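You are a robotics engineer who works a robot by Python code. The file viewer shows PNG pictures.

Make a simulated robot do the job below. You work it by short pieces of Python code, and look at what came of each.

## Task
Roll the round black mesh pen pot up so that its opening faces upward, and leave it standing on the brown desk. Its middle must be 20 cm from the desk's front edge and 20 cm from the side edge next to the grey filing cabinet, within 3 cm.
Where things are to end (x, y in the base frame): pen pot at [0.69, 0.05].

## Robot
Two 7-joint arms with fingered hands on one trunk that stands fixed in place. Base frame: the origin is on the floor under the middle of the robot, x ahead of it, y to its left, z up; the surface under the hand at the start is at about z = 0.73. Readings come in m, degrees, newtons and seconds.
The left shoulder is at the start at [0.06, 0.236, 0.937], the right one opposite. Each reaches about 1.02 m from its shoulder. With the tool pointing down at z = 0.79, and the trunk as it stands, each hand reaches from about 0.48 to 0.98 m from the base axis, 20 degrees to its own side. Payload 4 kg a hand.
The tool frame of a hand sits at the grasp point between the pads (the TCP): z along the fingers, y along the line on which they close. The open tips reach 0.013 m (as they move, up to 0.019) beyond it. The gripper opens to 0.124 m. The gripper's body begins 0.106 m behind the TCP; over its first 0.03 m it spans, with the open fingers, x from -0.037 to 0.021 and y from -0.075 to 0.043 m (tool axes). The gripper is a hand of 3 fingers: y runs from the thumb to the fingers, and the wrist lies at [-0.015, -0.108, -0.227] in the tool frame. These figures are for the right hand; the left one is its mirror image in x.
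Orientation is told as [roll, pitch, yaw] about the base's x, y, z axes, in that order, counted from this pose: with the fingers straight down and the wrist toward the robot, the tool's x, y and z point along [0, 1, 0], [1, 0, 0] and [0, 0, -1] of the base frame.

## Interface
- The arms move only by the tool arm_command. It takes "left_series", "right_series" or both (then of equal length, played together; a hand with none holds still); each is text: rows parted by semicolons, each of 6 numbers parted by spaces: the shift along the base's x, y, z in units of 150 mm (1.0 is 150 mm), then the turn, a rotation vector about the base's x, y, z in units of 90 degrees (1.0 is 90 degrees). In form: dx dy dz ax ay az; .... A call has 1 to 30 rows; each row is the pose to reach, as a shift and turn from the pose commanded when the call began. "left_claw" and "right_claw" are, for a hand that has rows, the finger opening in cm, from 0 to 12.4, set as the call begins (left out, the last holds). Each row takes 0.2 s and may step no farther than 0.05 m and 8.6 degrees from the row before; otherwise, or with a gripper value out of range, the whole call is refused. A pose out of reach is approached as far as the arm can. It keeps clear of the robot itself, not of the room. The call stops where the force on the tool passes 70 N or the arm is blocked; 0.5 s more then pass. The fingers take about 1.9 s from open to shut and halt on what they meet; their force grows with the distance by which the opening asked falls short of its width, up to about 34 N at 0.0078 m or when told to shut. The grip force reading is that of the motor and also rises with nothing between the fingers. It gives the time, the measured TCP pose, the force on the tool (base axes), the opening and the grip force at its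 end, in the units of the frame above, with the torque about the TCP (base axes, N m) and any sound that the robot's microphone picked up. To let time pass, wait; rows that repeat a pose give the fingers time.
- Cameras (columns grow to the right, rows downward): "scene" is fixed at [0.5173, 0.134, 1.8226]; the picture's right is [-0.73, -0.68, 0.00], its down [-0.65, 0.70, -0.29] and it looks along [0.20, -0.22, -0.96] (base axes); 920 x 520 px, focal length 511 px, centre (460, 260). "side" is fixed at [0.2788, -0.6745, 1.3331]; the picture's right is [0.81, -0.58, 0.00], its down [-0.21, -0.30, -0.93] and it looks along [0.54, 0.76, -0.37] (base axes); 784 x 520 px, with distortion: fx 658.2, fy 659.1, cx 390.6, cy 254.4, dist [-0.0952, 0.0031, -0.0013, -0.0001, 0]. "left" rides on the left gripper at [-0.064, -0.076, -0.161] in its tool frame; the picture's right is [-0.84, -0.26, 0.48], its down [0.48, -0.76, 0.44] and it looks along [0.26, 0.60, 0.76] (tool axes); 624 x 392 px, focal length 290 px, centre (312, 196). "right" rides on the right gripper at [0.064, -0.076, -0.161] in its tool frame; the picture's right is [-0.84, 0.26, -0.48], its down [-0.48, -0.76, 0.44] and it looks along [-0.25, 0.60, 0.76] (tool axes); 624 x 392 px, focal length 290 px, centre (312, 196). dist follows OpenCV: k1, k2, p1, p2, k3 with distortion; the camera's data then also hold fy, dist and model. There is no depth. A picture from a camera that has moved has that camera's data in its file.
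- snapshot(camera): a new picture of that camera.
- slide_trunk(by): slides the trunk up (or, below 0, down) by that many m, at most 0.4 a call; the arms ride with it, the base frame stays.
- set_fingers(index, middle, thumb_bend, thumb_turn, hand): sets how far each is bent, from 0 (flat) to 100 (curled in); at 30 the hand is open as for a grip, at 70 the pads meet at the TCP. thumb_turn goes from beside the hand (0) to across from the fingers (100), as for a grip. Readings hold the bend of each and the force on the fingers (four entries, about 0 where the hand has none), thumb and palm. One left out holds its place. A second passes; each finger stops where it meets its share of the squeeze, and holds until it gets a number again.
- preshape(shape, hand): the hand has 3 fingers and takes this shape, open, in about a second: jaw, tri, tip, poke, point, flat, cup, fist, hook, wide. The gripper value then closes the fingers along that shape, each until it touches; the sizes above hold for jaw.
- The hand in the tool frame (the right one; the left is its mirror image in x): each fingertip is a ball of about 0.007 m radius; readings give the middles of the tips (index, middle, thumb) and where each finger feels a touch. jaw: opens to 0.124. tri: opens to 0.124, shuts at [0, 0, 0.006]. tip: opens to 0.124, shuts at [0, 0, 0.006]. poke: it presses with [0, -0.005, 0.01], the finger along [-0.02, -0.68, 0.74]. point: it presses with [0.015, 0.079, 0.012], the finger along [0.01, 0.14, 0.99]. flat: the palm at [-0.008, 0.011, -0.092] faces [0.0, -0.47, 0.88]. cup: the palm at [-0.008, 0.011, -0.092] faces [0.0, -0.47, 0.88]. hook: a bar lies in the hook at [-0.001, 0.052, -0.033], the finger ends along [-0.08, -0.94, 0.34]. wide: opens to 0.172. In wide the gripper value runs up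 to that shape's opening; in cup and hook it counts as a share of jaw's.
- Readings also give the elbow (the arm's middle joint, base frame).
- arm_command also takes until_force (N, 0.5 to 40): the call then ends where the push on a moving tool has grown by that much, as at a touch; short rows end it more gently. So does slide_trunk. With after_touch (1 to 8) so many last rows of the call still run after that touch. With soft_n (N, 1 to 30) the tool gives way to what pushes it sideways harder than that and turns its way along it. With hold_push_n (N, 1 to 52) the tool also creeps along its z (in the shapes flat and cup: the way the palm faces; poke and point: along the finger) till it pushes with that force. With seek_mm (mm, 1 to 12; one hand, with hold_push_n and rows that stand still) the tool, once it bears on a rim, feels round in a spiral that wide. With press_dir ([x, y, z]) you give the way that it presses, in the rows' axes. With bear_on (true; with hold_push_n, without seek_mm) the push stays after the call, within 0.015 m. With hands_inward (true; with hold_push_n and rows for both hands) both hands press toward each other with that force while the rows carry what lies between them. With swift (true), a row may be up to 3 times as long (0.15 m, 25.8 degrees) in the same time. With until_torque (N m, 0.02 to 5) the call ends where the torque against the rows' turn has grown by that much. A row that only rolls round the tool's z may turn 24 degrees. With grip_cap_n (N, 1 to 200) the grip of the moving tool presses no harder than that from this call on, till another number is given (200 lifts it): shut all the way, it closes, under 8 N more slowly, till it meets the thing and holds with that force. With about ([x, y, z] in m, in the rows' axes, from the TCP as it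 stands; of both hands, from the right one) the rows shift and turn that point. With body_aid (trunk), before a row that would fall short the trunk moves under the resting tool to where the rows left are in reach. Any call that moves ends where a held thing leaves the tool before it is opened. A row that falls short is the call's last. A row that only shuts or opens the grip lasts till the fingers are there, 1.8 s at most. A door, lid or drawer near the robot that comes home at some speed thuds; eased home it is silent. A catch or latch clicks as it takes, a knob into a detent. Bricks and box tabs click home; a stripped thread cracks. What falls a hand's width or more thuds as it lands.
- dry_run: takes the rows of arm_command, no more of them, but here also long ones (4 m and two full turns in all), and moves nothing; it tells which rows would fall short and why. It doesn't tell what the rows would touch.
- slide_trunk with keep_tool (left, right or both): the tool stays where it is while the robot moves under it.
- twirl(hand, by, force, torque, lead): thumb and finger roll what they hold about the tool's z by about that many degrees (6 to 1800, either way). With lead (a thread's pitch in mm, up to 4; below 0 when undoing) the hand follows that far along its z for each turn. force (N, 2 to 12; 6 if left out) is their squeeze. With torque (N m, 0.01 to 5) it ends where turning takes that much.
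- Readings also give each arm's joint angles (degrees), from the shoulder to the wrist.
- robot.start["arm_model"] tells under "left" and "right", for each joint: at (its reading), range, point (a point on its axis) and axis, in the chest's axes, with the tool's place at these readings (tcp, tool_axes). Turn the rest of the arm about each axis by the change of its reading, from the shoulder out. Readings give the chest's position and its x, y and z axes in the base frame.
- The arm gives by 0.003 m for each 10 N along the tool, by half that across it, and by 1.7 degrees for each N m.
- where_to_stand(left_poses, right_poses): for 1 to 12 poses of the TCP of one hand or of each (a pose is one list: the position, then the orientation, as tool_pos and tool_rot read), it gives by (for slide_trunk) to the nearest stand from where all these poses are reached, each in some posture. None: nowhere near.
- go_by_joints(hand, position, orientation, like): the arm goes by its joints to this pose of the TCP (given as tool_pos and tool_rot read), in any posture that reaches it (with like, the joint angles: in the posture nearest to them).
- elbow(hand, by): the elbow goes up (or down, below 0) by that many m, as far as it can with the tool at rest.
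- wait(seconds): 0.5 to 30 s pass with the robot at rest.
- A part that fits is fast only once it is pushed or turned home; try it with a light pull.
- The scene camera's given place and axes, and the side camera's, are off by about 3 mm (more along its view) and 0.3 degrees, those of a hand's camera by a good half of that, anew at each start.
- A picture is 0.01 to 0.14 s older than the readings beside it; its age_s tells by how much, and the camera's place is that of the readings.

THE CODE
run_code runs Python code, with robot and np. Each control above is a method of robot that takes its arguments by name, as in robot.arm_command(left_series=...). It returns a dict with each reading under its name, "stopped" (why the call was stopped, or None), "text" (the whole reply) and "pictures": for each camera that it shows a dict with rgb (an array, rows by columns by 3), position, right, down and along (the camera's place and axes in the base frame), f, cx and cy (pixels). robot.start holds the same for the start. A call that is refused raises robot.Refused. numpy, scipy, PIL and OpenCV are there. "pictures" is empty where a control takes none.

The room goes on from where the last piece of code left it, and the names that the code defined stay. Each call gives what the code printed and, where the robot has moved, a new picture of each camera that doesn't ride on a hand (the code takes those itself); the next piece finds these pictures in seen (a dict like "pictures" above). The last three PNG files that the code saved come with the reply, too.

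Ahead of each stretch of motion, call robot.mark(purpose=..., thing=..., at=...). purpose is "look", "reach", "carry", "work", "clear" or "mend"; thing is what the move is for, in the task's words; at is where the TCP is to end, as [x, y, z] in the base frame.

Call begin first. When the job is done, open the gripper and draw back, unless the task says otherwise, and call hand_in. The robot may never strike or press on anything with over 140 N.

Request:
begin()

```text
The code runs in /workdir/runs/start0.
t: 0.0
left_tool_pos: [0.5914, 0.2779, 1.1588]
left_tool_rot: [0.1, 0.1, 0.1]
left_force: [-0.2, -0.6, -0.3]
left_ft_torque: [0.0, -0.01, -0.02]
left_gripper_width: 0.1237
left_gripper_force: 0.1
left_shape: jaw
left_bend: [30.0, 30.0, 30.0, 98.0]
left_finger forces: [0.1, 0.1, 0.1, 0.1, 0.1, 0.0]
left_fingertips: [[-0.0082, 0.0686, 0.0051], [0.0089, 0.0694, 0.0047], [-0.0004, -0.0695, 0.0022]]
left_joint angles: [-7.6, 3.3, 6.2, 85.5, -28.6, 59.7, 14.5]
left_elbow: [0.1201, 0.3607, 1.3121]
right_tool_pos: [0.6651, -0.3114, 1.1346]
right_tool_rot: [-0.1, 0.1, 0.0]
right_force: [0.0, 0.1, -0.3]
right_ft_torque: [0.02, -0.01, 0.0]
right_gripper_width: 0.1237
right_gripper_force: 0.0
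right_shape: jaw
right_bend: [30.0, 30.0, 30.0, 98.0]
right_finger forces: [0.0, 0.1, 0.1, 0.0, 0.1, 0.0]
right_fingertips: [[0.0088, 0.0693, 0.0047], [-0.0087, 0.0687, 0.0052], [-0.0007, -0.0688, 0.0024]]
right_joint angles: [-3.6, 13.1, 4.2, 74.7, -25.5, 57.9, 7.7]
right_elbow: [0.1882, -0.3561, 1.2932]
trunk travel left (down, up): [-0.3, 0.29]
chest position: [0.0017, 0.0003, 0.9371]
chest axes: [[1.0, 0.0004, -0.0016], [-0.0004, 1.0, 0.0], [0.0016, 0.0, 1.0]]
at 0 s; pictures: scene, side
```

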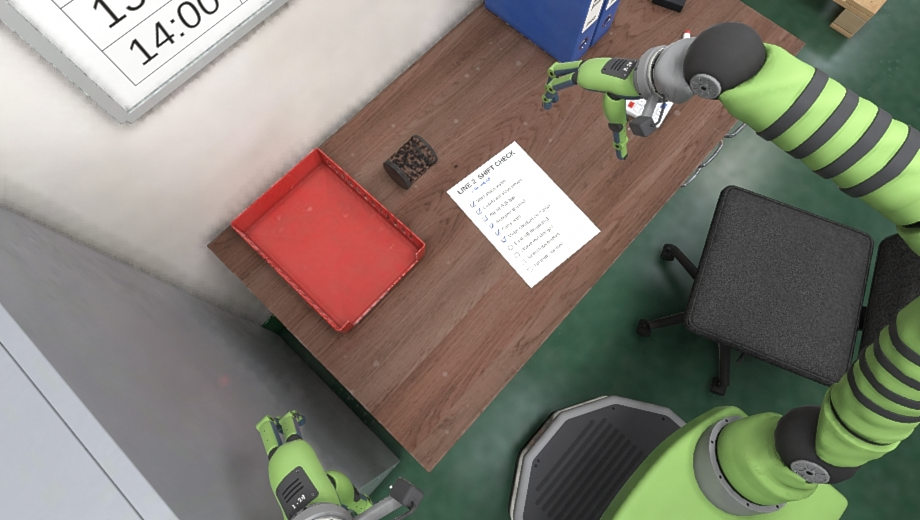

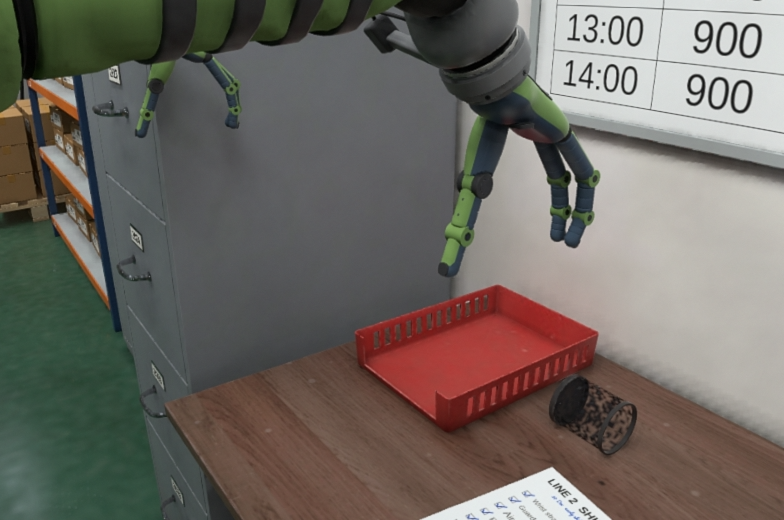

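```python
from PIL import Image
import cv2
S=robot.start
print(S.keys())
for k,v in S['pictures'].items():
    print(k,{a:b for a,b in v.items() if a!='rgb'})
print(S['arm_model'])
sc=S['pictures']['scene']; sd=S['pictures']['side']
def crop(p,box,scale,name):
    im=Image.fromarray(p['rgb']).crop(box)
    im=im.resize((im.width*scale,im.height*scale),Image.BICUBIC); im.save(name)
crop(sc,(370,115,460,205),10,'a.png')
crop(sd,(530,360,660,470),8,'b.png')
```

```text
dict_keys(['stopped', 'text', 't', 'left_tool_pos', 'left_tool_rot', 'left_force', 'left_ft_torque', 'left_gripper_width', 'left_gripper_force', 'left_shape', 'left_bend', 'left_finger forces', 'left_fingertips', 'left_joint angles', 'left_elbow', 'right_tool_pos', 'right_tool_rot', 'right_force', 'right_ft_torque', 'right_gripper_width', 'right_gripper_force', 'right_shape', 'right_bend', 'right_finger forces', 'right_fingertips', 'right_joint angles', 'right_elbow', 'trunk travel left (down, up)', 'chest position', 'chest axes', 'pictures', 'arm_model'])
scene {'position': array([0.5173, 0.134 , 1.8226]), 'right': array([-0.7342, -0.6789,  0.    ]), 'down': array([-0.6488,  0.7017, -0.2944]), 'along': array([ 0.1999, -0.2162, -0.9557]), 'f': 511.2, 'cx': 460.0, 'cy': 260.0, 'age_s': 0.073}
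right {'position': array([ 0.5869, -0.2492,  1.2974]), 'right': array([ 0.2584, -0.8375,  0.4816]), 'down': array([-0.7603, -0.4838, -0.4335]), 'along': array([ 0.5959, -0.2541, -0.7617]), 'f': 290.0, 'cx': 312.0, 'cy': 196.0, 'age_s': 0.026}
left {'position': array([0.515 , 0.214 , 1.3198]), 'right': array([-0.2576, -0.8365, -0.4835]), 'down': array([-0.7594,  0.4847, -0.4341]), 'along': array([ 0.5976,  0.2553, -0.7601]), 'f': 290.0, 'cx': 312.0, 'cy': 196.0, 'age_s': 0.027}
side {'position': array([ 0.2788, -0.6745,  1.3331]), 'right': array([ 0.8141, -0.5808,  0.    ]), 'down': array([-0.2144, -0.3005, -0.9294]), 'along': array([ 0.5398,  0.7566, -0.3691]), 'f': 658.2, 'cx': 390.6, 'cy': 254.4, 'fy': 659.1, 'dist': array([-0.0952,  0.0031, -0.0013, -0.0001,  0.    ]), 'model': 'radial', 'age_s': 0.104}
{'left': {'at': [-7.56, 3.34, 6.2, 85.46, -28.64, 59.73, 14.49], 'range': [[-129.0, 129.0], [-84.0, 118.0], [-147.0, 147.0], [2.0, 147.0], [-164.0, 164.0], [-115.0, 115.0], [-172.0, 172.0]], 'point': [[0.0587, 0.1766, -0.1613], [0.0585, 0.2356, 0.0004], [0.0652, 0.2756, 0.1126], [0.1189, 0.3593, 0.3754], [0.2335, 0.3476, 0.4244], [0.4788, 0.2931, 0.4504], [0.521, 0.2931, 0.3946]], 'axis': [[-0.0015, 0.3429, 0.9394], [0.1321, 0.9312, -0.3397], [-0.0562, -0.3352, -0.9405], [0.2381, 0.9103, -0.3386], [-0.971, 0.2157, -0.103], [0.1991, 0.9683, 0.151], [-0.6037, -0.0002, 0.7972]], 'slides': [False, False, False, False, False, False, False], 'tcp': [0.5869, 0.278, 0.2239], 'tool_axes': [[-0.0004, 1.0, 0.0], [1.0, 0.0004, 0.0023], [0.0023, 0.0, -1.0]]}, 'right': {'at': [-3.63, 13.14, 4.24, 74.72, -25.51, 57.91, 7.65], 'range': [[-129.0, 129.0], [-84.0, 118.0], [-147.0, 147.0], [2.0, 147.0], [-164.0, 164.0], [-115.0, 115.0], [-172.0, 172.0]], 'point': [[0.0587, -0.1765, -0.1613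], [0.0585, -0.2356, 0.0004], [0.0853, -0.2738, 0.1101], [0.1859, -0.3549, 0.3597], [0.3022, -0.3557, 0.4062], [0.5522, -0.3271, 0.4272], [0.5945, -0.3271, 0.3714]], 'axis': [[0.0015, 0.3429, -0.9394], [-0.0639, 0.9375, 0.3421], [0.2253, -0.3204, 0.9201], [-0.1356, 0.9249, 0.3552], [0.9901, 0.1132, 0.0833], [-0.1065, 0.9911, -0.0804], [0.6036, 0.0002, -0.7973]], 'slides': [False, False, False, False, False, False, False], 'tcp': [0.6603, -0.312, 0.2008], 'tool_axes': [[-0.0003, 1.0, -0.0001], [1.0, 0.0003, 0.0022], [0.0022, -0.0001, -1.0]]}}
at 0 s; pictures: a.png, b.png
```

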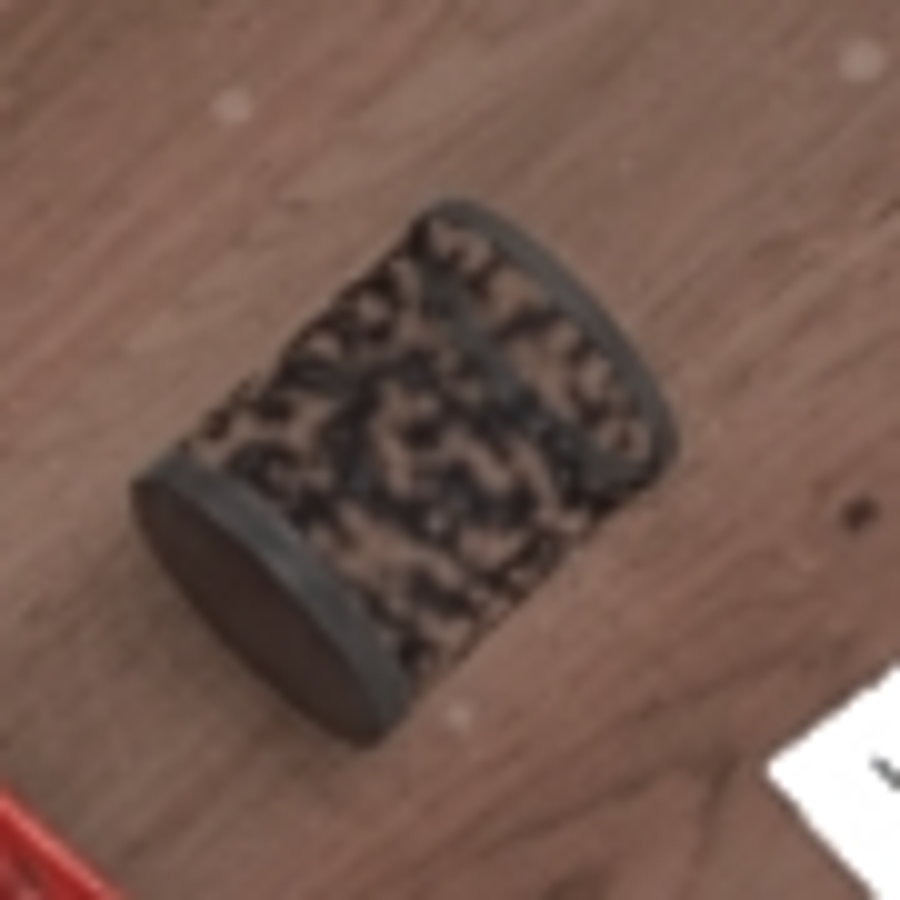

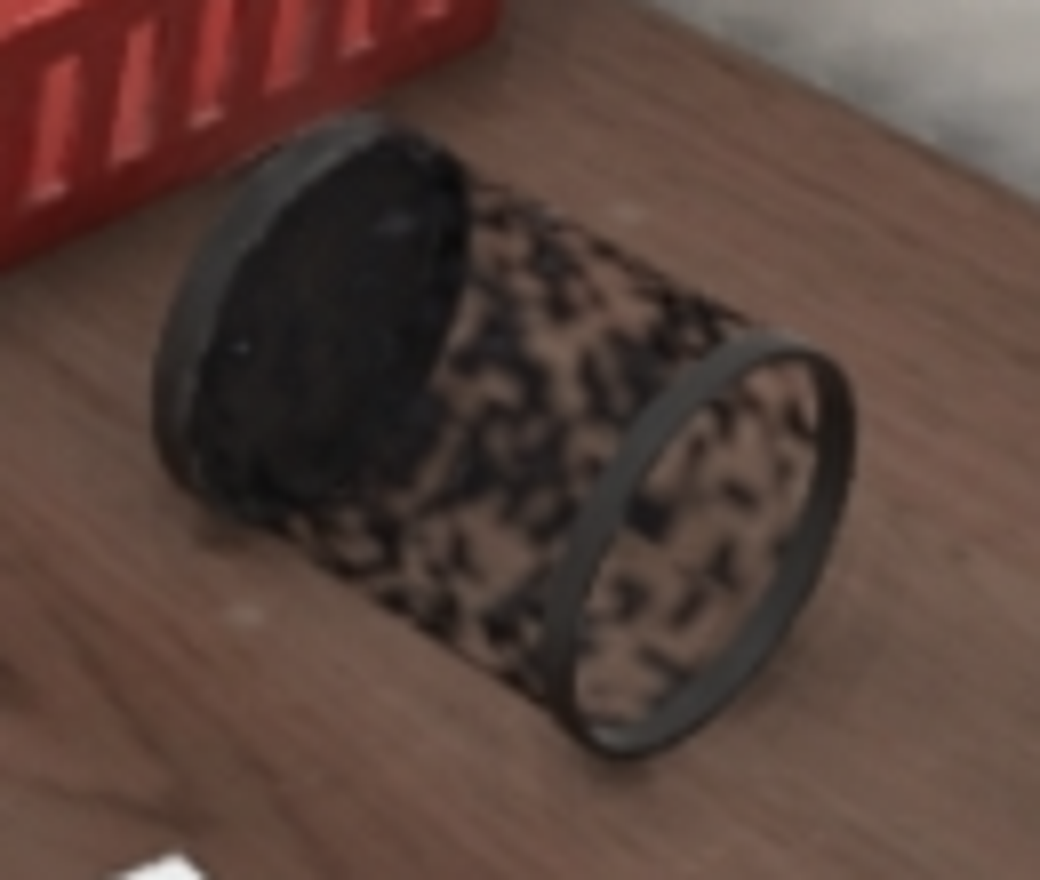

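```python
def ray(p,u,v):
    if 'dist' in p:
        K=np.array([[p['f'],0,p['cx']],[0,p['fy'],p['cy']],[0,0,1]])
        x,y=cv2.undistortPoints(np.array([[[u,v]]],float),K,np.array(p['dist']))[0,0]
    else: x,y=(u-p['cx'])/p['f'],(v-p['cy'])/p['f']
    d=x*np.array(p['right'])+y*np.array(p['down'])+np.array(p['along'])
    return np.array(p['position']),d/np.linalg.norm(d)
def onz(p,u,v,z):
    o,d=ray(p,u,v); return o+d*(z-o[2])/d[2]
def proj(p,X):
    X=np.atleast_2d(X)-p['position']
    x=X@p['right']/(X@p['along']); y=X@p['down']/(X@p['along'])
    if 'dist' in p:
        k1,k2,p1,p2,k3=p['dist']; r2=x*x+y*y; k=1+k1*r2+k2*r2**2+k3*r2**3
        x,y=x*k+2*p1*x*y+p2*(r2+2*x*x), y*k+p1*(r2+2*y*y)+2*p2*x*y
    return np.c_[p['cx']+p['f']*x,p['cy']+p.get('fy',p['f'])*y]
def tri(*obs):
    A=np.zeros((3,3));b=np.zeros(3);rs=[]
    for p,u,v in obs:
        o,d=ray(p,u,v);M=np.eye(3)-np.outer(d,d);A+=M;b+=M@o;rs.append((o,M))
    X=np.linalg.solve(A,b); return X.round(4),[round(np.linalg.norm(M@(X-o)),4) for o,M in rs]
print('desk corner',tri((sc,429,471),(sd,165,403)))
print('paper corner',tri((sc,446.7,192),(sd,552,467)))
print('bottom',tri((sc,370+26,115+61.5),(sd,530+325/8,360+325/8)))
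print('opening',tri((sc,370+54.5,115+35),(sd,530+705/8,360+548/8)))
for n,(u,v) in dict(corner=(429,471),backleft=(208,245),front=(700,170),frontr=(803,46),back=(480,8),p1=(447,192),p2=(515,141),p3=(600,230),p4=(533,287),t1=(345,333),t2=(424,255),t3=(322,158),binder=(570,66),binder2=(487,9)).items():
    print(n,onz(sc,u,v,0.73).round(3))
print('tray top',tri((sc,425,243),(sd,449,401)),tri((sc,318,149),(sd,598,333)))
Image.fromarray(S['pictures']['right']['rgb']).resize((1248,784)).save('a.png')
Image.fromarray(S['pictures']['left']['rgb']).resize((1248,784)).save('b.png')
Image.fromarray(sc['rgb']).resize((1840,1040)).save('c.png')
```

```text
desk corner (array([0.4936, 0.2505, 0.7278]), [np.float64(0.0), np.float64(0.0)])
paper corner (array([ 0.8818, -0.2145,  0.7285]), [np.float64(0.0), np.float64(0.0)])
bottom (array([ 0.9832, -0.154 ,  0.7634]), [np.float64(0.0018), np.float64(0.0018)])
opening (array([ 0.9796, -0.2448,  0.7677]), [np.float64(0.0007), np.float64(0.0007)])
corner [0.494 0.25  0.73 ]
backleft [1.187 0.247 0.73 ]
front [ 0.48  -0.662  0.73 ]
frontr [ 0.49  -1.133  0.73 ]
back [ 1.179 -0.659  0.73 ]
p1 [ 0.881 -0.214  0.73 ]
p2 [ 0.852 -0.423  0.73 ]
p3 [ 0.56  -0.382  0.73 ]
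p4 [ 0.586 -0.177  0.73 ]
t1 [0.816 0.174 0.73 ]
t2 [ 0.813 -0.067  0.73 ]
t3 [ 1.16  -0.077  0.73 ]
binder [ 0.89 -0.68  0.73]
binder2 [ 1.163 -0.67   0.73 ]
tray top (array([ 0.8118, -0.0755,  0.7907]), [np.float64(0.0021), np.float64(0.0021)]) (array([ 1.1464, -0.0739,  0.7929]), [np.float64(0.0002), np.float64(0.0002)])
at 0 s; pictures: a.png, b.png, c.png
```

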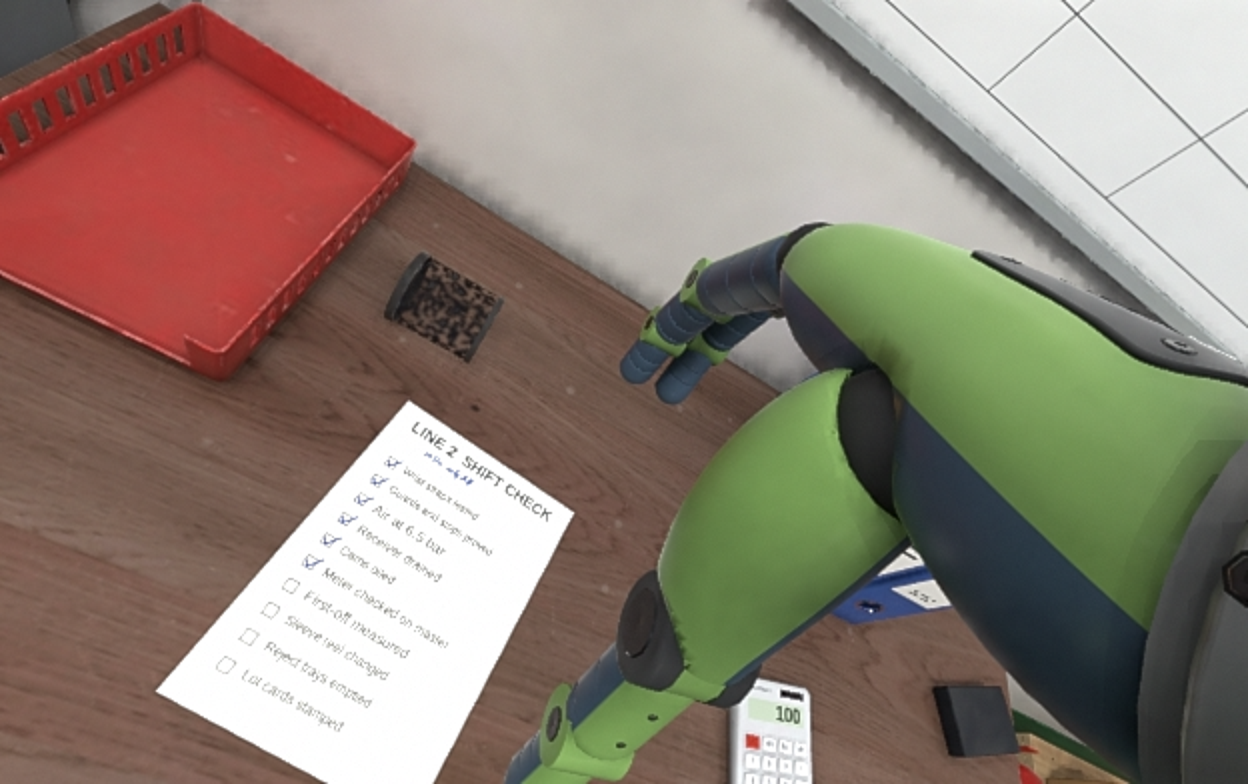

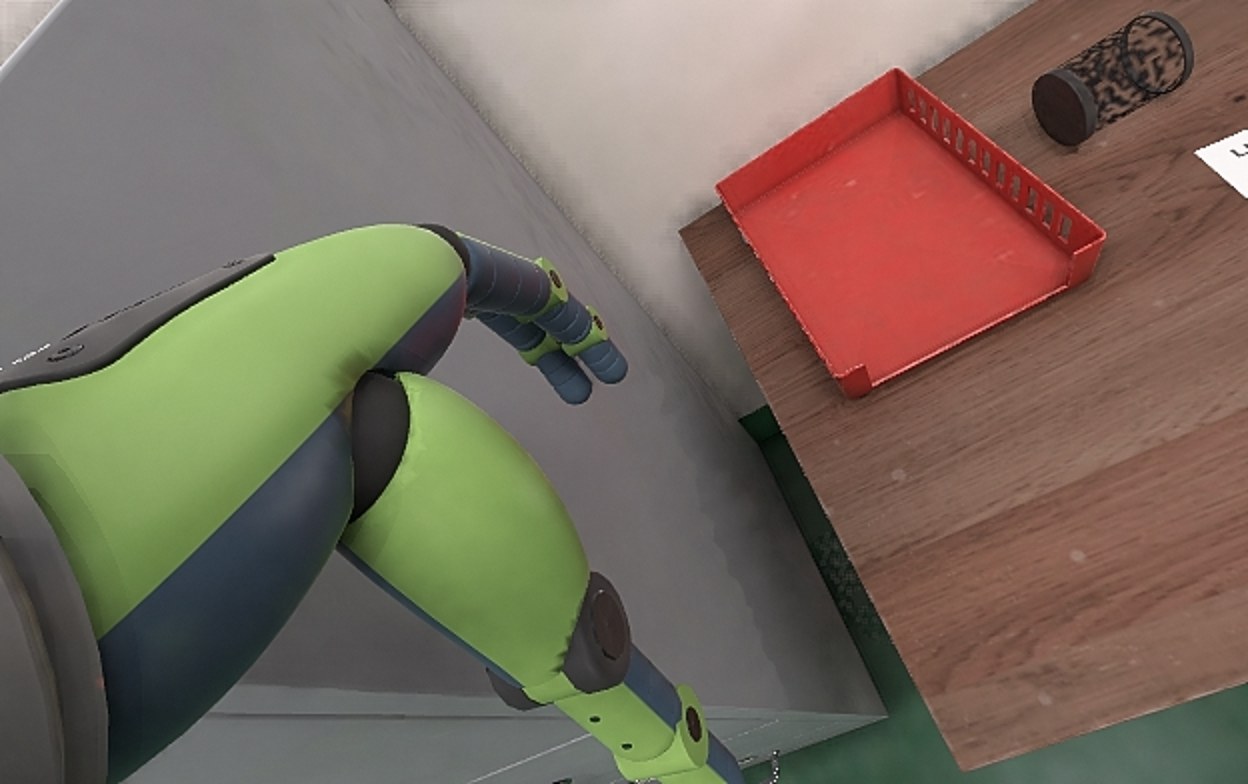

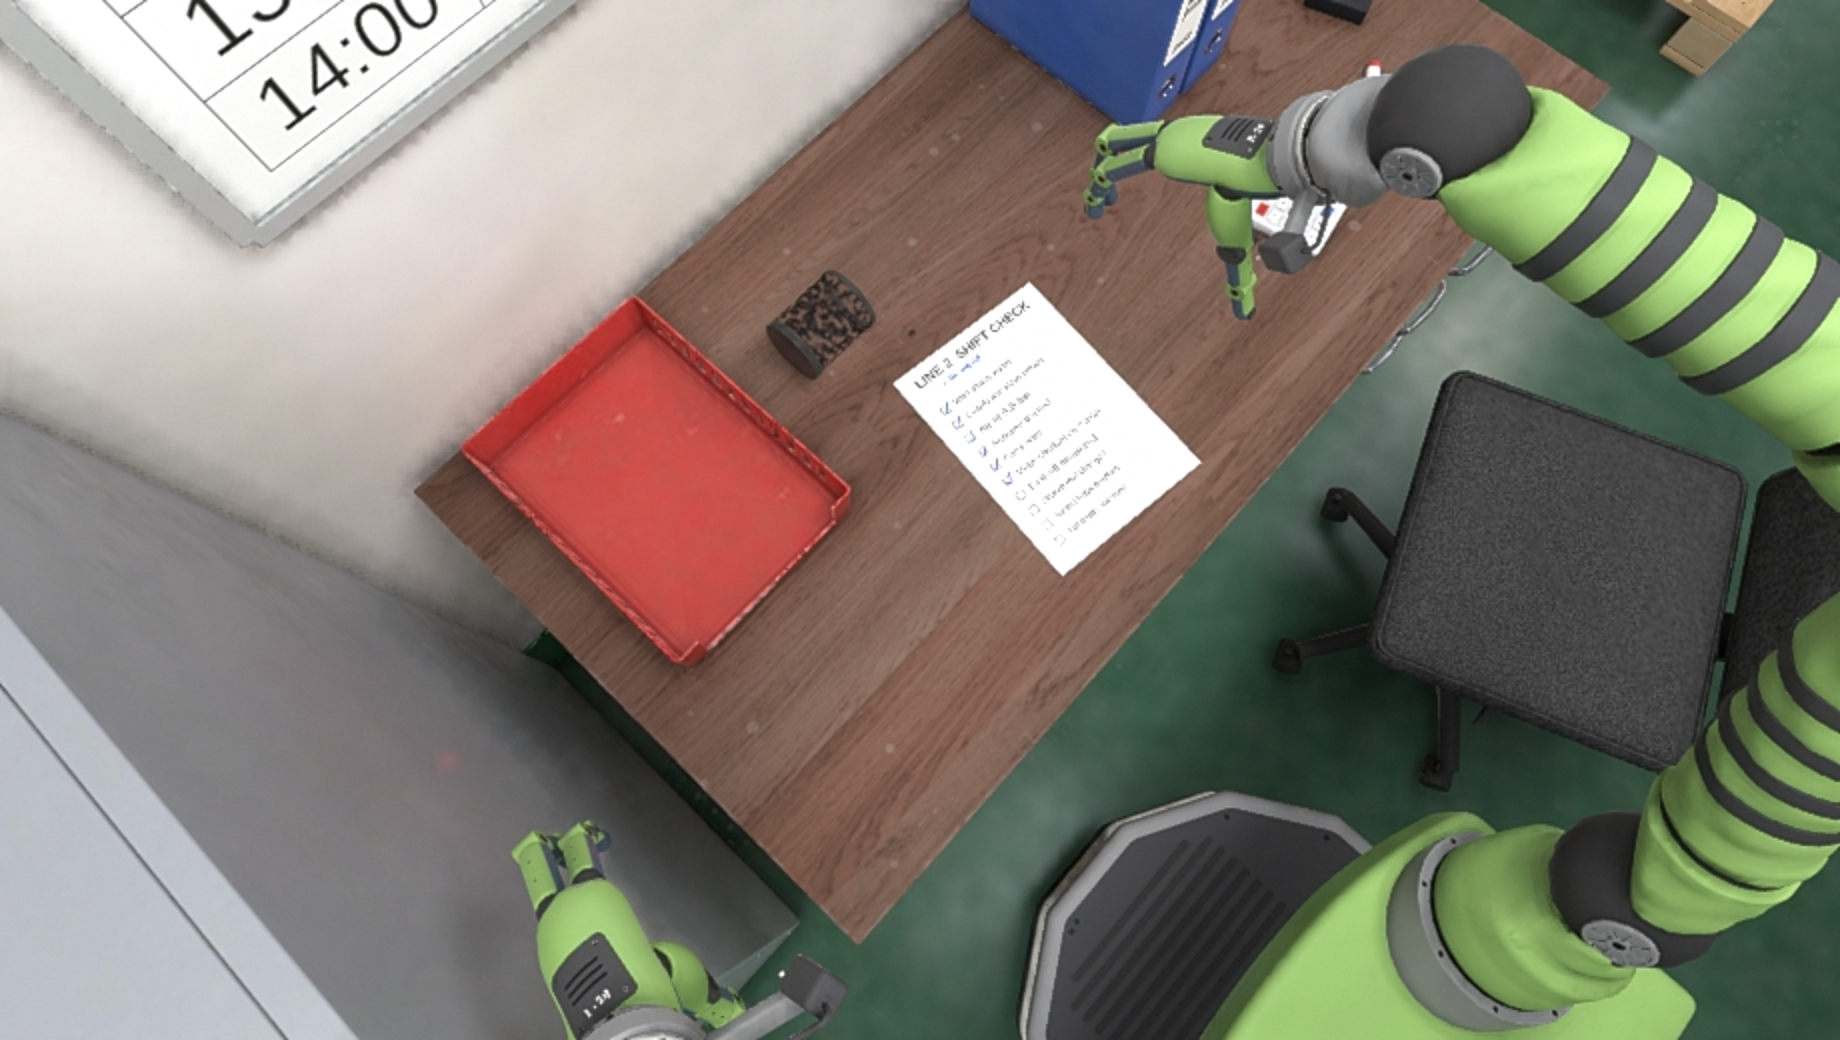

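```python
from scipy.spatial.transform import Rotation as Rot
from scipy.optimize import least_squares
from scipy.spatial import cKDTree
from PIL import ImageDraw
rp=S['pictures']['right']; lp=S['pictures']['left']
def circ(c,a,r,n=200):
    a=a/np.linalg.norm(a); u=np.cross(a,[0.3,0.2,0.9]);u/=np.linalg.norm(u);v=np.cross(a,u)
    t=np.linspace(0,2*np.pi,n); return c+r*(np.outer(np.cos(t),u)+np.outer(np.sin(t),v))
A=lambda pts,o,s:np.array(pts)/s+np.array(o)-0.5
obs=[(sc,0,A([(132,490),(150,560),(220,655),(300,722),(365,748),(400,700)][:5],(370,115),10)),
     (sc,1,A([(450,197),(520,228),(600,300),(660,385),(680,440)],(370,115),10)),
     (sd,0,A([(155,420),(160,340),(205,240),(270,160),(350,115),(190,490)],(530,360),8)),
     (sd,1,A([(830,358),(857,420),(840,530),(780,650),(700,730),(625,760)],(530,360),8))]
def model(q):
    x,y,z,yaw,L,r=q; a=np.array([np.sin(yaw),-np.cos(yaw),0]); c=np.array([x,y,z])
    return [circ(c-a*L/2,a,r,1500),circ(c+a*L/2,a,r,1500)]
def res(q):
    m=model(q); return np.concatenate([cKDTree(proj(p,m[i])).query(pts)[0] for p,i,pts in obs])
f=least_squares(res,[0.981,-0.2,0.766,0,0.095,0.038],x_scale=[.01,.01,.01,.1,.01,.01],diff_step=1e-3); print(f.x.round(4),f.fun.round(2))
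pot=f.x
def overlay(p,box,s,curves,name):
    im=Image.fromarray(p['rgb']).crop(box); im=im.resize((im.width*s,im.height*s),Image.BICUBIC); d=ImageDraw.Draw(im)
    for c in curves:
        uv=(proj(p,c)+0.5-np.array(box[:2]))*s; d.line([tuple(x) for x in uv],fill=(0,255,255),width=1)
    if name: im.save(name)
    return im
m=model(pot)
ims=[overlay(sc,(370,115,460,205),6,m,None),overlay(sd,(545,365,645,465),6,m,None),overlay(rp,(175,105,275,205),6,m,None),overlay(lp,(505,0,605,90),6,m,None)]
W=Image.new('RGB',(1200,1200))
for i,im in enumerate(ims): W.paste(im,(600*(i%2),600*(i//2)))
W.save('a.png')
am=S['arm_model']['right']
CH=np.array(S['chest position']); CA=np.array(S['chest axes']).T
def fk(q,ch=CH,full=False):
    R=np.eye(3);t=np.zeros(3);pts=[]
    for i in range(7):
        p=np.array(am['point'][i]);ax=np.array(am['axis'][i]);ax=ax/np.linalg.norm(ax)
        pts.append(R@p+t)
        Ri=Rot.from_rotvec(ax*np.radians(q[i]-am['at'][i])).as_matrix()
        t=R@(p-Ri@p)+t;R=R@Ri
    P=ch+CA@(R@np.array(am['tcp'])+t); M=CA@R@np.array(am['tool_axes']).T
    return (P,M,[ch+CA@x for x in pts]) if full else (P,M)
print(fk(am['at']))
for e in (2,5,10,15,20,25,30,40):
    q=list(am['at']);q[3]=e;P,M,pts=fk(q,full=True);print(e,np.linalg.norm(pts[5]-pts[1]).round(4))
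```

```text
[ 0.9805 -0.1986  0.7681  0.0057  0.0982  0.0398] [0.26 0.27 0.66 0.21 0.7  0.57 0.4  0.39 0.19 0.07 0.39 0.05 0.13 0.09
 0.01 0.08 0.09 0.55 0.28 0.06 0.23 0.32]
(array([ 0.66244608, -0.31143588,  1.13684352]), array([[-7.00160000e-04,  1.00000340e+00,  6.00040000e-04],
       [ 9.99999880e-01,  7.00000000e-04, -9.91200000e-05],
       [-9.95200000e-05,  6.00000000e-04, -1.00000352e+00]]))
2 0.7702
5 0.7716
10 0.7729
15 0.7726
20 0.7709
25 0.7677
30 0.7631
40 0.7495
at 0 s; pictures: a.png
```

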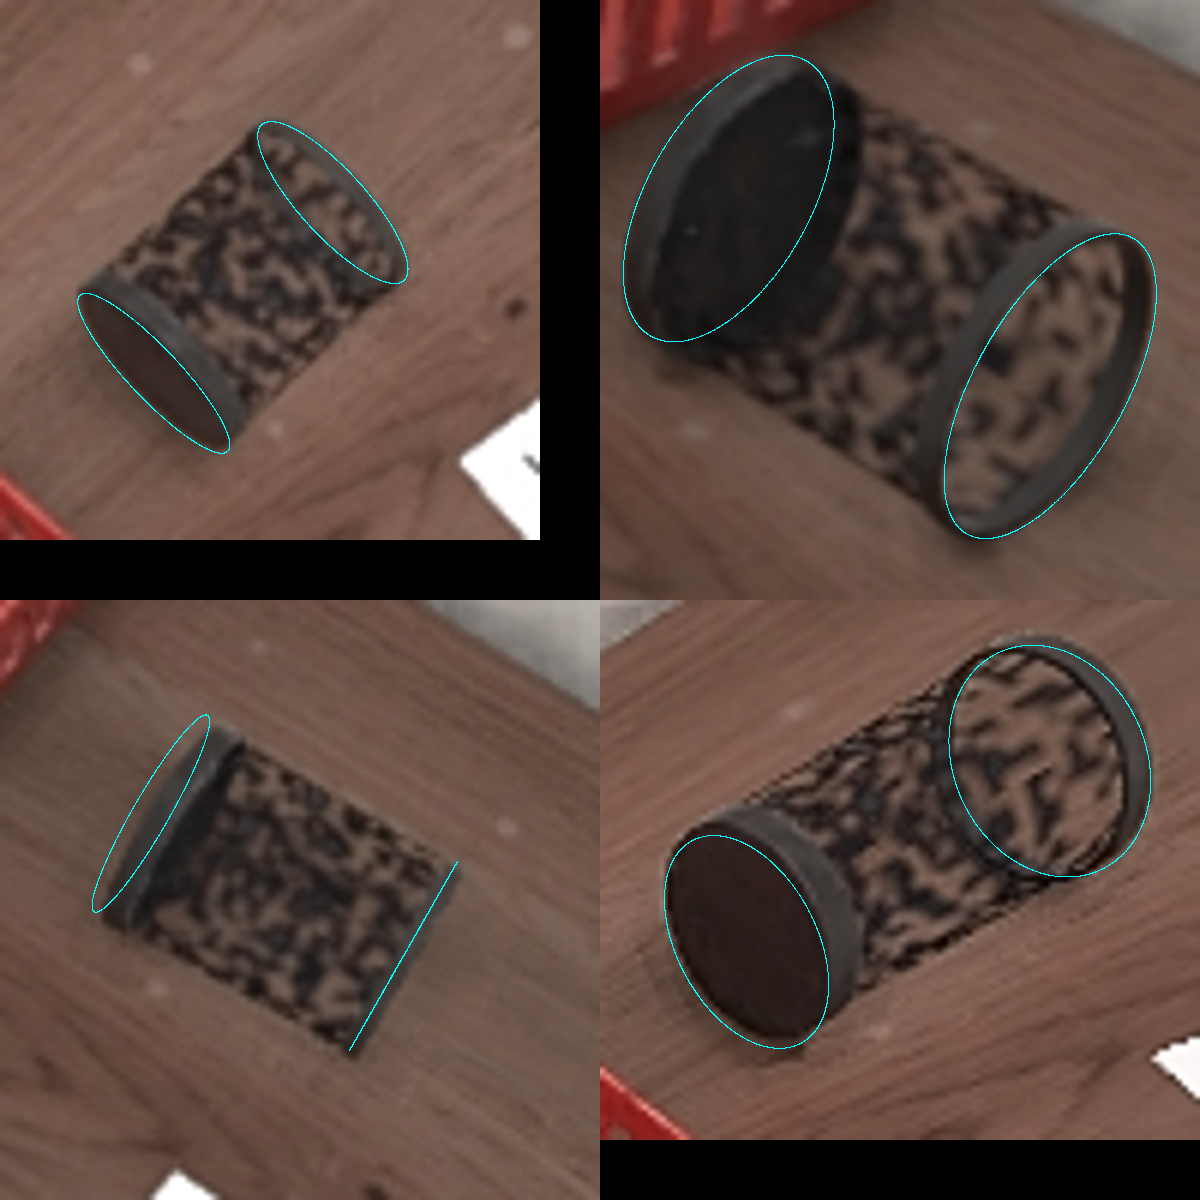

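```python
R0=np.array([[0,1,0],[1,0,0],[0,0,-1.]]).T
def rx(a):return Rot.from_euler('x',a,degrees=True).as_matrix()
def ry(a):return Rot.from_euler('y',a,degrees=True).as_matrix()
def rz(a):return Rot.from_euler('z',a,degrees=True).as_matrix()
def rpy(M): return Rot.from_matrix(M@R0.T).as_euler('xyz',degrees=True)
def fromrpy(e): return Rot.from_euler('xyz',e,degrees=True).as_matrix()@R0
C=np.array([0.9805,-0.1995,0.768]); SH=fk(am['at'],full=True)[2][1]; WR=np.array([-0.015,-0.108,-0.227])
P0=np.array(S['right_tool_pos']); M0=fromrpy(S['right_tool_rot'])
def rowstr(poses,P,M):
    return '; '.join(' '.join('%.5f'%x for x in np.r_[(p-P)/0.15,Rot.from_matrix(m@M.T).as_rotvec(degrees=True)/90]) for p,m in poses)
for al in (20,25,30,35,40):
    for be in (10,15,20,25):
        M=ry(-be)@rx(al)@R0; w=C+M@WR
        r=robot.dry_run(right_series=rowstr([(C-0.08*M[:,2],M),(C,M)],P0,M0))
        print(al,be,np.linalg.norm(w-SH).round(3),w.round(3),r['text'][:400].replace('\n',' | '))
```

```text
20 10 0.78 [ 0.838 -0.291  0.954] right hand would fall short: row 2 (row 2: the arm is stretched; short by 0.03 m and 0.0 degrees; no clear posture reaches the last pose from here; it does with the tool turned by [2.0, -28.0, -10.0] degrees about the base axes; with body_aid the robot looks for a place from which the rows are in reach) | right fingertips at the last pose, as now bent (base frame): [[1.047, -0.191, 0.78], [1.048, -0
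20 15 0.764 [ 0.822 -0.291  0.941] every row is in reach | right fingertips at the last pose, as now bent (base frame): [[1.045, -0.191, 0.785], [1.047, -0.207, 0.78], [0.912, -0.199, 0.75]]
20 20 0.75 [ 0.808 -0.291  0.927] every row is in reach | right fingertips at the last pose, as now bent (base frame): [[1.044, -0.191, 0.791], [1.046, -0.207, 0.786], [0.914, -0.199, 0.744]]
20 25 0.737 [ 0.795 -0.291  0.911] every row is in reach | right fingertips at the last pose, as now bent (base frame): [[1.042, -0.191, 0.797], [1.044, -0.207, 0.792], [0.917, -0.199, 0.738]]
25 10 0.783 [ 0.84  -0.309  0.946] right hand would fall short: row 1, 2 (row 1: the arm is stretched; short by 0.005 m and 0.0 degrees; no clear posture reaches the last pose from here; it does with the tool turned by [2.0, -27.0, -13.0] degrees about the base axes; with body_aid the robot looks for a place from which the rows are in reach) | right fingertips at the last pose, as now bent (base frame): [[1.046, -0.191, 0.78], [1.048
25 15 0.768 [ 0.825 -0.309  0.933] every row is in reach | right fingertips at the last pose, as now bent (base frame): [[1.045, -0.191, 0.786], [1.047, -0.206, 0.779], [0.912, -0.199, 0.75]]
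25 20 0.754 [ 0.811 -0.309  0.918] every row is in reach | right fingertips at the last pose, as now bent (base frame): [[1.043, -0.191, 0.792], [1.046, -0.206, 0.785], [0.914, -0.199, 0.744]]
25 25 0.743 [ 0.798 -0.309  0.903] every row is in reach | right fingertips at the last pose, as now bent (base frame): [[1.041, -0.191, 0.798], [1.044, -0.206, 0.791], [0.917, -0.199, 0.738]]
30 10 0.786 [ 0.841 -0.326  0.935] right hand would fall short: row 1, 2 (row 1: the arm is stretched; short by 0.013 m and 1.0 degrees; no clear posture reaches the last pose from here; it does with the tool turned by [3.0, -26.0, -15.0] degrees about the base axes; with body_aid the robot looks for a place from which the rows are in reach) | right fingertips at the last pose, as now bent (base frame): [[1.046, -0.191, 0.781], [1.04
30 15 0.772 [ 0.827 -0.326  0.923] every row is in reach | right fingertips at the last pose, as now bent (base frame): [[1.045, -0.191, 0.787], [1.047, -0.205, 0.779], [0.912, -0.199, 0.75]]
30 20 0.76 [ 0.814 -0.326  0.909] every row is in reach | right fingertips at the last pose, as now bent (base frame): [[1.043, -0.191, 0.793], [1.046, -0.205, 0.785], [0.914, -0.199, 0.744]]
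30 25 0.749 [ 0.803 -0.326  0.894] every row is in reach | right fingertips at the last pose, as now bent (base frame): [[1.041, -0.191, 0.798], [1.045, -0.205, 0.791], [0.917, -0.199, 0.739]]
35 10 0.79 [ 0.843 -0.342  0.924] right hand would fall short: row 1, 2 (row 1: the arm is stretched; short by 0.022 m and 2.0 degrees; no clear posture reaches the last pose from here; it does with the tool turned by [3.0, -25.0, -17.0] degrees about the base axes; with body_aid the robot looks for a place from which the rows are in reach) | right fingertips at the last pose, as now bent (base frame): [[1.046, -0.191, 0.782], [1.04
35 15 0.778 [ 0.83  -0.342  0.911] right hand would fall short: row 2 (row 2: the arm is stretched; short by 0.01 m and 0.0 degrees; no clear posture reaches the last pose from here; it does with the tool turned by [4.0, -25.0, -17.0] degrees about the base axes; with body_aid the robot looks for a place from which the rows are in reach) | right fingertips at the last pose, as now bent (base frame): [[1.045, -0.191, 0.788], [1.047, -
35 20 0.767 [ 0.818 -0.342  0.898] every row is in reach | right fingertips at the last pose, as now bent (base frame): [[1.043, -0.191, 0.794], [1.046, -0.205, 0.784], [0.914, -0.199, 0.744]]
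35 25 0.757 [ 0.808 -0.342  0.883] every row is in reach | right fingertips at the last pose, as now bent (base frame): [[1.041, -0.191, 0.799], [1.045, -0.205, 0.79], [0.916, -0.199, 0.739]]
40 10 0.795 [ 0.846 -0.357  0.911] right hand would fall short: row 1, 2 (row 1: the arm is stretched; short by 0.032 m and 3.0 degrees; no clear posture reaches the last pose from here; it does with the tool turned by [3.0, -23.0, -19.0] degrees about the base axes; with body_aid the robot looks for a place from which the rows are in reach) | right fingertips at the last pose, as now bent (base frame): [[1.046, -0.191, 0.783], [1.04
40 15 0.784 [ 0.834 -0.357  0.899] right hand would fall short: row 2 (row 2: the arm is stretched; short by 0.079 m and 0.0 degrees; no clear posture reaches the last pose from here; it does with the tool turned by [5.0, -23.0, -19.0] degrees about the base axes; with body_aid the robot looks for a place from which the rows are in reach) | right fingertips at the last pose, as now bent (base frame): [[1.045, -0.191, 0.789], [1.047, 
40 20 0.774 [ 0.823 -0.357  0.885] every row is in reach | right fingertips at the last pose, as now bent (base frame): [[1.043, -0.191, 0.794], [1.046, -0.204, 0.784], [0.914, -0.199, 0.744]]
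40 25 0.766 [ 0.813 -0.357  0.871] every row is in reach | right fingertips at the last pose, as now bent (base frame): [[1.04, -0.191, 0.8], [1.045, -0.204, 0.79], [0.916, -0.199, 0.739]]
at 0 s; pictures: scene, side
```

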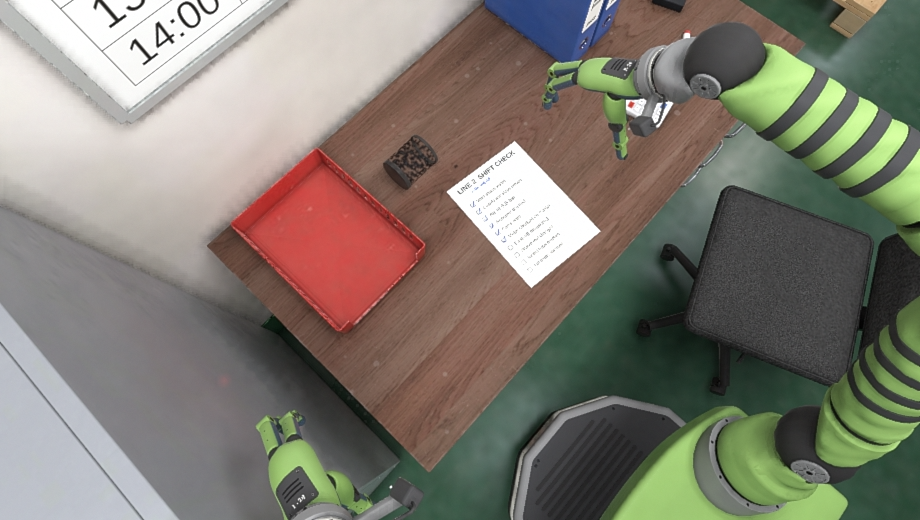

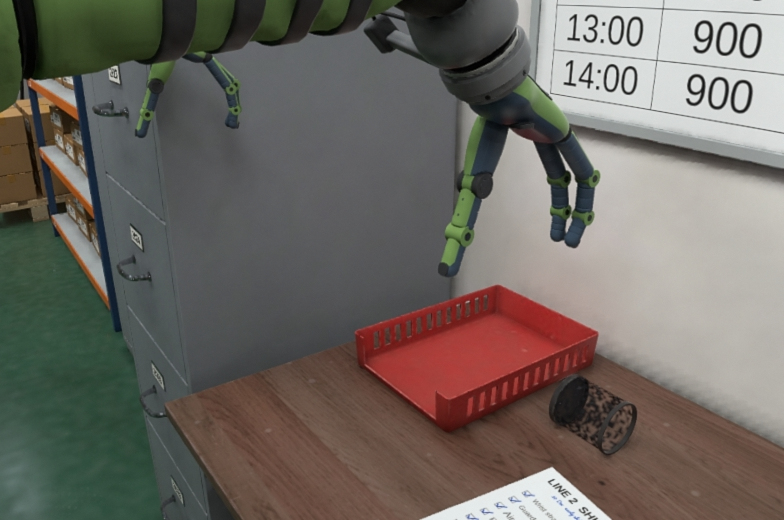

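```python
al,be=30,22
Mg=ry(-be)@rx(al)@R0
G=np.array([0.693,0.05,0.728+0.049])
for psi in (30,45,60,75,90,110):
    Mf=rz(psi)@rx(al-90)@R0
    mid=Rot.from_rotvec(0.5*Rot.from_matrix(Mf@Mg.T).as_rotvec()).as_matrix()@Mg
    poses=[(C-0.09*Mg[:,2],Mg),(C,Mg),(C+[-0.03,0,0.08],Mg),(np.array([0.8,-0.1,0.9]),mid),(G+[0,0,0.06],Mf),(G,Mf),(G-0.1*Mf[:,2],Mf)]
    r=robot.dry_run(right_series=rowstr(poses,P0,M0))
    print(psi,Rot.from_matrix(Mf@Mg.T).magnitude()*57.3,(G+Mf@WR).round(3),r['text'])
print({k:v for k,v in r.items() if k!='pictures'})
rng=np.array(am['range'])
def ik(P,M,q0,n=30):
    q=np.array(q0,float)
    for _ in range(n):
        p,m=fk(q); e=np.r_[P-p,0.3*Rot.from_matrix(M@m.T).as_rotvec()]
        if np.linalg.norm(e)<2e-4:break
        J=np.zeros((6,7))
        for i in range(7):
            d=q.copy();d[i]+=0.1;p2,m2=fk(d);J[:,i]=np.r_[p2-p,0.3*Rot.from_matrix(m2@m.T).as_rotvec()]/np.radians(0.1)
        q=np.clip(q+np.degrees(J.T@np.linalg.solve(J@J.T+1e-4*np.eye(6),e)),rng[:,0],rng[:,1])
    return q,np.linalg.norm(e)
def follow(poses,q,P,M,n=8):
    for p,m in poses:
        rv=Rot.from_matrix(m@M.T).as_rotvec()
        for s in np.linspace(0,1,n+1)[1:]:
            q,e=ik(P+(p-P)*s,Rot.from_rotvec(rv*s).as_matrix()@M,q)
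        print(q.round(0),round(e,4),fk(q,full=True)[2][3].round(3)); P,M=p,m
for psi in (45,60,75,90):
    Mf=rz(psi)@rx(al-90)@R0
    mid=Rot.from_rotvec(0.5*Rot.from_matrix(Mf@Mg.T).as_rotvec()).as_matrix()@Mg
    poses=[(C-0.09*Mg[:,2],Mg),(C,Mg),(C+[-0.03,0,0.08],Mg),(np.array([0.8,-0.1,0.9]),mid),(G+[0,0,0.06],Mf),(G,Mf),(G-0.1*Mf[:,2],Mf)]
    print(psi);follow(poses,am['at'],P0,M0)
```

```text
30 90.28545045621169 [0.505 0.16  0.903] every row is in reach
right fingertips at the last pose, as now bent (base frame): [[0.707, 0.159, 0.819], [0.712, 0.151, 0.834], [0.589, 0.088, 0.827]]
45 92.2847656023167 [0.483 0.107 0.903] every row is in reach
right fingertips at the last pose, as now bent (base frame): [[0.679, 0.159, 0.819], [0.685, 0.153, 0.834], [0.582, 0.06, 0.827]]
60 96.09155178967006 [0.475 0.051 0.903] every row is in reach
right fingertips at the last pose, as now bent (base frame): [[0.65, 0.152, 0.819], [0.658, 0.148, 0.834], [0.583, 0.032, 0.827]]
75 101.49137069560342 [ 0.482 -0.005  0.903] every row is in reach
right fingertips at the last pose, as now bent (base frame): [[0.625, 0.138, 0.819], [0.633, 0.136, 0.834], [0.591, 0.005, 0.827]]
90 108.22979350619556 [ 0.504 -0.058  0.903] every row is in reach
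right fingertips at the last pose, as now bent (base frame): [[0.604, 0.118, 0.819], [0.613, 0.118, 0.834], [0.606, -0.02, 0.827]]
110 118.86085066804623 [ 0.552 -0.116  0.903] every row is in reach
right fingertips at the last pose, as now bent (base frame): [[0.586, 0.085, 0.819], [0.594, 0.088, 0.834], [0.635, -0.044, 0.827]]
{'stopped': None, 'text': 'every row is in reach\nright fingertips at the last pose, as now bent (base frame): [[0.586, 0.085, 0.819], [0.594, 0.088, 0.834], [0.635, -0.044, 0.827]]', 'every row is in reach': '', 'right fingertips at the last pose, as now bent (base frame)': [[0.586, 0.085, 0.819], [0.594, 0.088, 0.834], [0.635, -0.044, 0.827]]}
45
[ 22.  64.  35.  48.  -1.  20. -26.] 0.0 [ 0.413 -0.397  1.033]
[ 17.  76.  35.  36.  -2.  20. -29.] 0.0 [ 0.443 -0.347  0.967]
[ 18.  62.  31.  52.  -1.  16. -22.] 0.0002 [ 0.416 -0.378  1.049]
[-37.  40. -32.  94.  -3.  -5. -18.] 0.0 [ 0.298 -0.19   1.255]
[-84.  82. -69. 102.  13.  -4. -20.] 0.0 [0.14  0.116 1.111]
[-82.  89. -67. 102.  16.  -7. -18.] 0.0001 [0.148 0.133 1.066]
[-94.  88. -70. 103.  18.   3. -17.] 0.0002 [0.071 0.139 1.078]
60
[ 22.  64.  35.  48.  -1.  20. -26.] 0.0 [ 0.413 -0.397  1.033]
[ 17.  76.  35.  36.  -2.  20. -29.] 0.0 [ 0.443 -0.347  0.967]
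[ 18.  62.  31.  52.  -1.  16. -22.] 0.0002 [ 0.416 -0.378  1.049]
[-21.  36. -13.  96.  -5.  -9. -29.] 0.0 [ 0.309 -0.258  1.249]
[-73.  62. -52. 110.  17. -24. -53.] 0.0 [0.197 0.023 1.21 ]
[-70.  68. -48. 110.  19. -30. -50.] 0.0001 [0.22  0.044 1.175]
[-85.  65. -53. 116.  28. -23. -53.] 0.0 [0.123 0.059 1.201]
75
[ 22.  64.  35.  48.  -1.  20. -26.] 0.0 [ 0.413 -0.397  1.033]
[ 17.  76.  35.  36.  -2.  20. -29.] 0.0 [ 0.443 -0.347  0.967]
[ 18.  62.  31.  52.  -1.  16. -22.] 0.0002 [ 0.416 -0.378  1.049]
[ -1.  35.  11.  97. -12. -10. -38.] 0.0 [ 0.32  -0.329  1.226]
[-47.  45. -24. 115.   5. -33. -75.] 0.0 [ 0.279 -0.124  1.253]
[-44.  51. -22. 115.   4. -40. -73.] 0.0001 [ 0.31  -0.103  1.22 ]
[-56.  43. -24. 125.  15. -41. -78.] 0.0 [ 0.239 -0.102  1.269]
90
[ 22.  64.  35.  48.  -1.  20. -26.] 0.0 [ 0.413 -0.397  1.033]
[ 17.  76.  35.  36.  -2.  20. -29.] 0.0 [ 0.443 -0.347  0.967]
[ 18.  62.  31.  52.  -1.  16. -22.] 0.0002 [ 0.416 -0.378  1.049]
[ 18.  39.  34.  97. -19.  -7. -46.] 0.0 [ 0.331 -0.396  1.183]
[-19.  39.   3. 115. -15. -29. -84.] 0.0 [ 0.327 -0.243  1.235]
[-18.  46.   2. 115. -16. -36. -85.] 0.0001 [ 0.36  -0.229  1.202]
[-25.  35.   1. 130.  -7. -39. -88.] 0.0 [ 0.298 -0.236  1.259]
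at 0 s; pictures: scene, side
```

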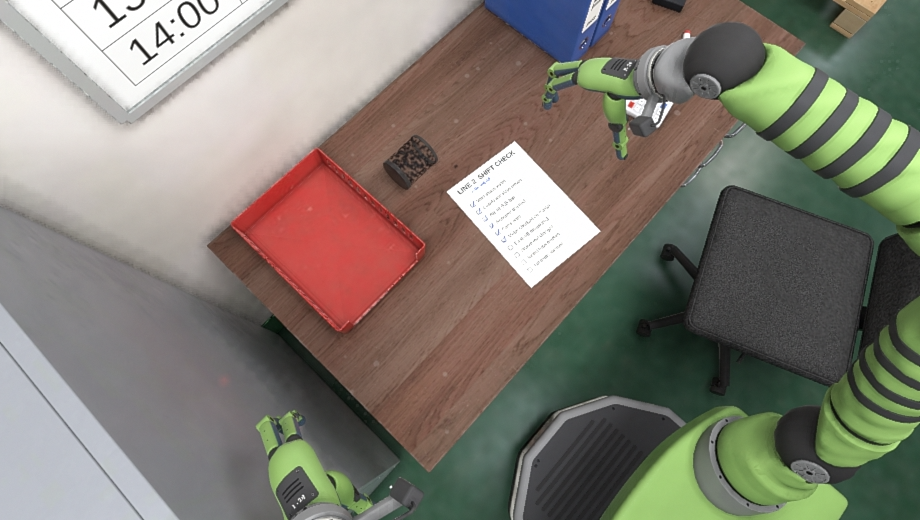

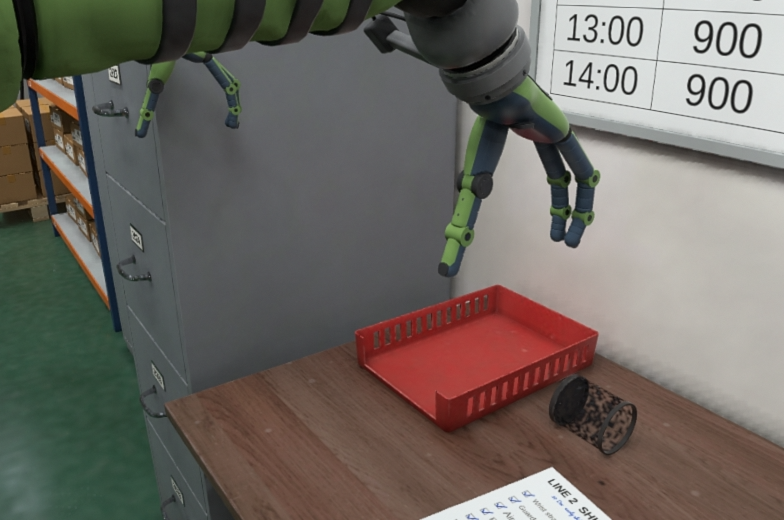

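```python
cmd=[P0.copy(),M0.copy()]
def show(r):
    for k in ('stopped','t','right_tool_pos','right_tool_rot','right_force','right_ft_torque','right_gripper_width','right_gripper_force','right_finger forces','right_fingertips','right_joint angles','right_elbow','chest position'): print(k,r.get(k))
    print([l for l in r['text'].split('\n') if not l.startswith(('left','right_','chest','trunk'))])
def ease(n):
    t=np.linspace(0,1,n+1)[1:]; return 0.35*t+0.65*(3*t*t-2*t**3)
def bez(pts,s):
    pts=[np.array(p,float) for p in pts]
    while len(pts)>1: pts=[a+(b-a)*s for a,b in zip(pts,pts[1:])]
    return pts[0]
def path(ctrl,M1,n,rs=(0,1)):
    P,M=cmd; rv=Rot.from_matrix(M1@M.T).as_rotvec()
    return [(bez([P]+list(ctrl),s),Rot.from_rotvec(rv*np.clip((s-rs[0])/(rs[1]-rs[0]),0,1)).as_matrix()@M) for s in ease(n)]
def check(poses):
    ps=[tuple(cmd)]+poses
    print('max step',max(np.linalg.norm(a[0]-b[0]) for a,b in zip(ps,ps[1:])).round(4),max(np.degrees(Rot.from_matrix(a[1]@b[1].T).magnitude()) for a,b in zip(ps,ps[1:])).round(2))
def go(poses,**k):
    r=robot.arm_command(right_series=rowstr(poses,*cmd),**k)
    cmd[0],cmd[1]=poses[-1]
    show(r); return r
pre=C-0.085*Mg[:,2]
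ps=path([pre-0.10*Mg[:,2],pre],Mg,16,(0,0.9)); check(ps)
d=robot.dry_run(right_series=rowstr(ps,*cmd))['text'];print(d)
if d.startswith('every'):
    robot.mark(purpose='reach',thing='pen pot',at=C.tolist())
    r=go(ps,right_claw=11.0)
    h=robot.snapshot(camera='right')['pictures']['right']
    overlay(h,(0,0,624,392),2,model(pot),'a.png')
```

```text
max step 0.04 3.41
every row is in reach
right fingertips at the last pose, as now bent (base frame): [[1.015, -0.233, 0.863], [1.018, -0.248, 0.855], [0.887, -0.242, 0.81]]
stopped None
t 4.5
right_tool_pos [0.9498, -0.242, 0.8361]
right_tool_rot [29.9, -21.9, 0.2]
right_force [-0.6, 0.3, 0.2]
right_ft_torque [0.0, -0.01, 0.01]
right_gripper_width 0.1101
right_gripper_force 0.1
right_finger forces [0.0, 0.0, 0.0, 0.0, 0.0, 0.0]
right_fingertips [[0.0068, 0.062, 0.0055], [-0.0089, 0.0616, 0.0043], [-0.0003, -0.0634, 0.0046]]
right_joint angles [22.3, 63.6, 34.8, 49.1, -1.1, 19.6, -26.4]
right_elbow [0.4115, -0.4018, 1.0338]
chest position [0.0015, 0.0006, 0.9365]
['t: 4.5', "right joints allow a turn about the tool's z of: [70.0, -30.0]"]
at 5 s; pictures: scene, side, a.png
```

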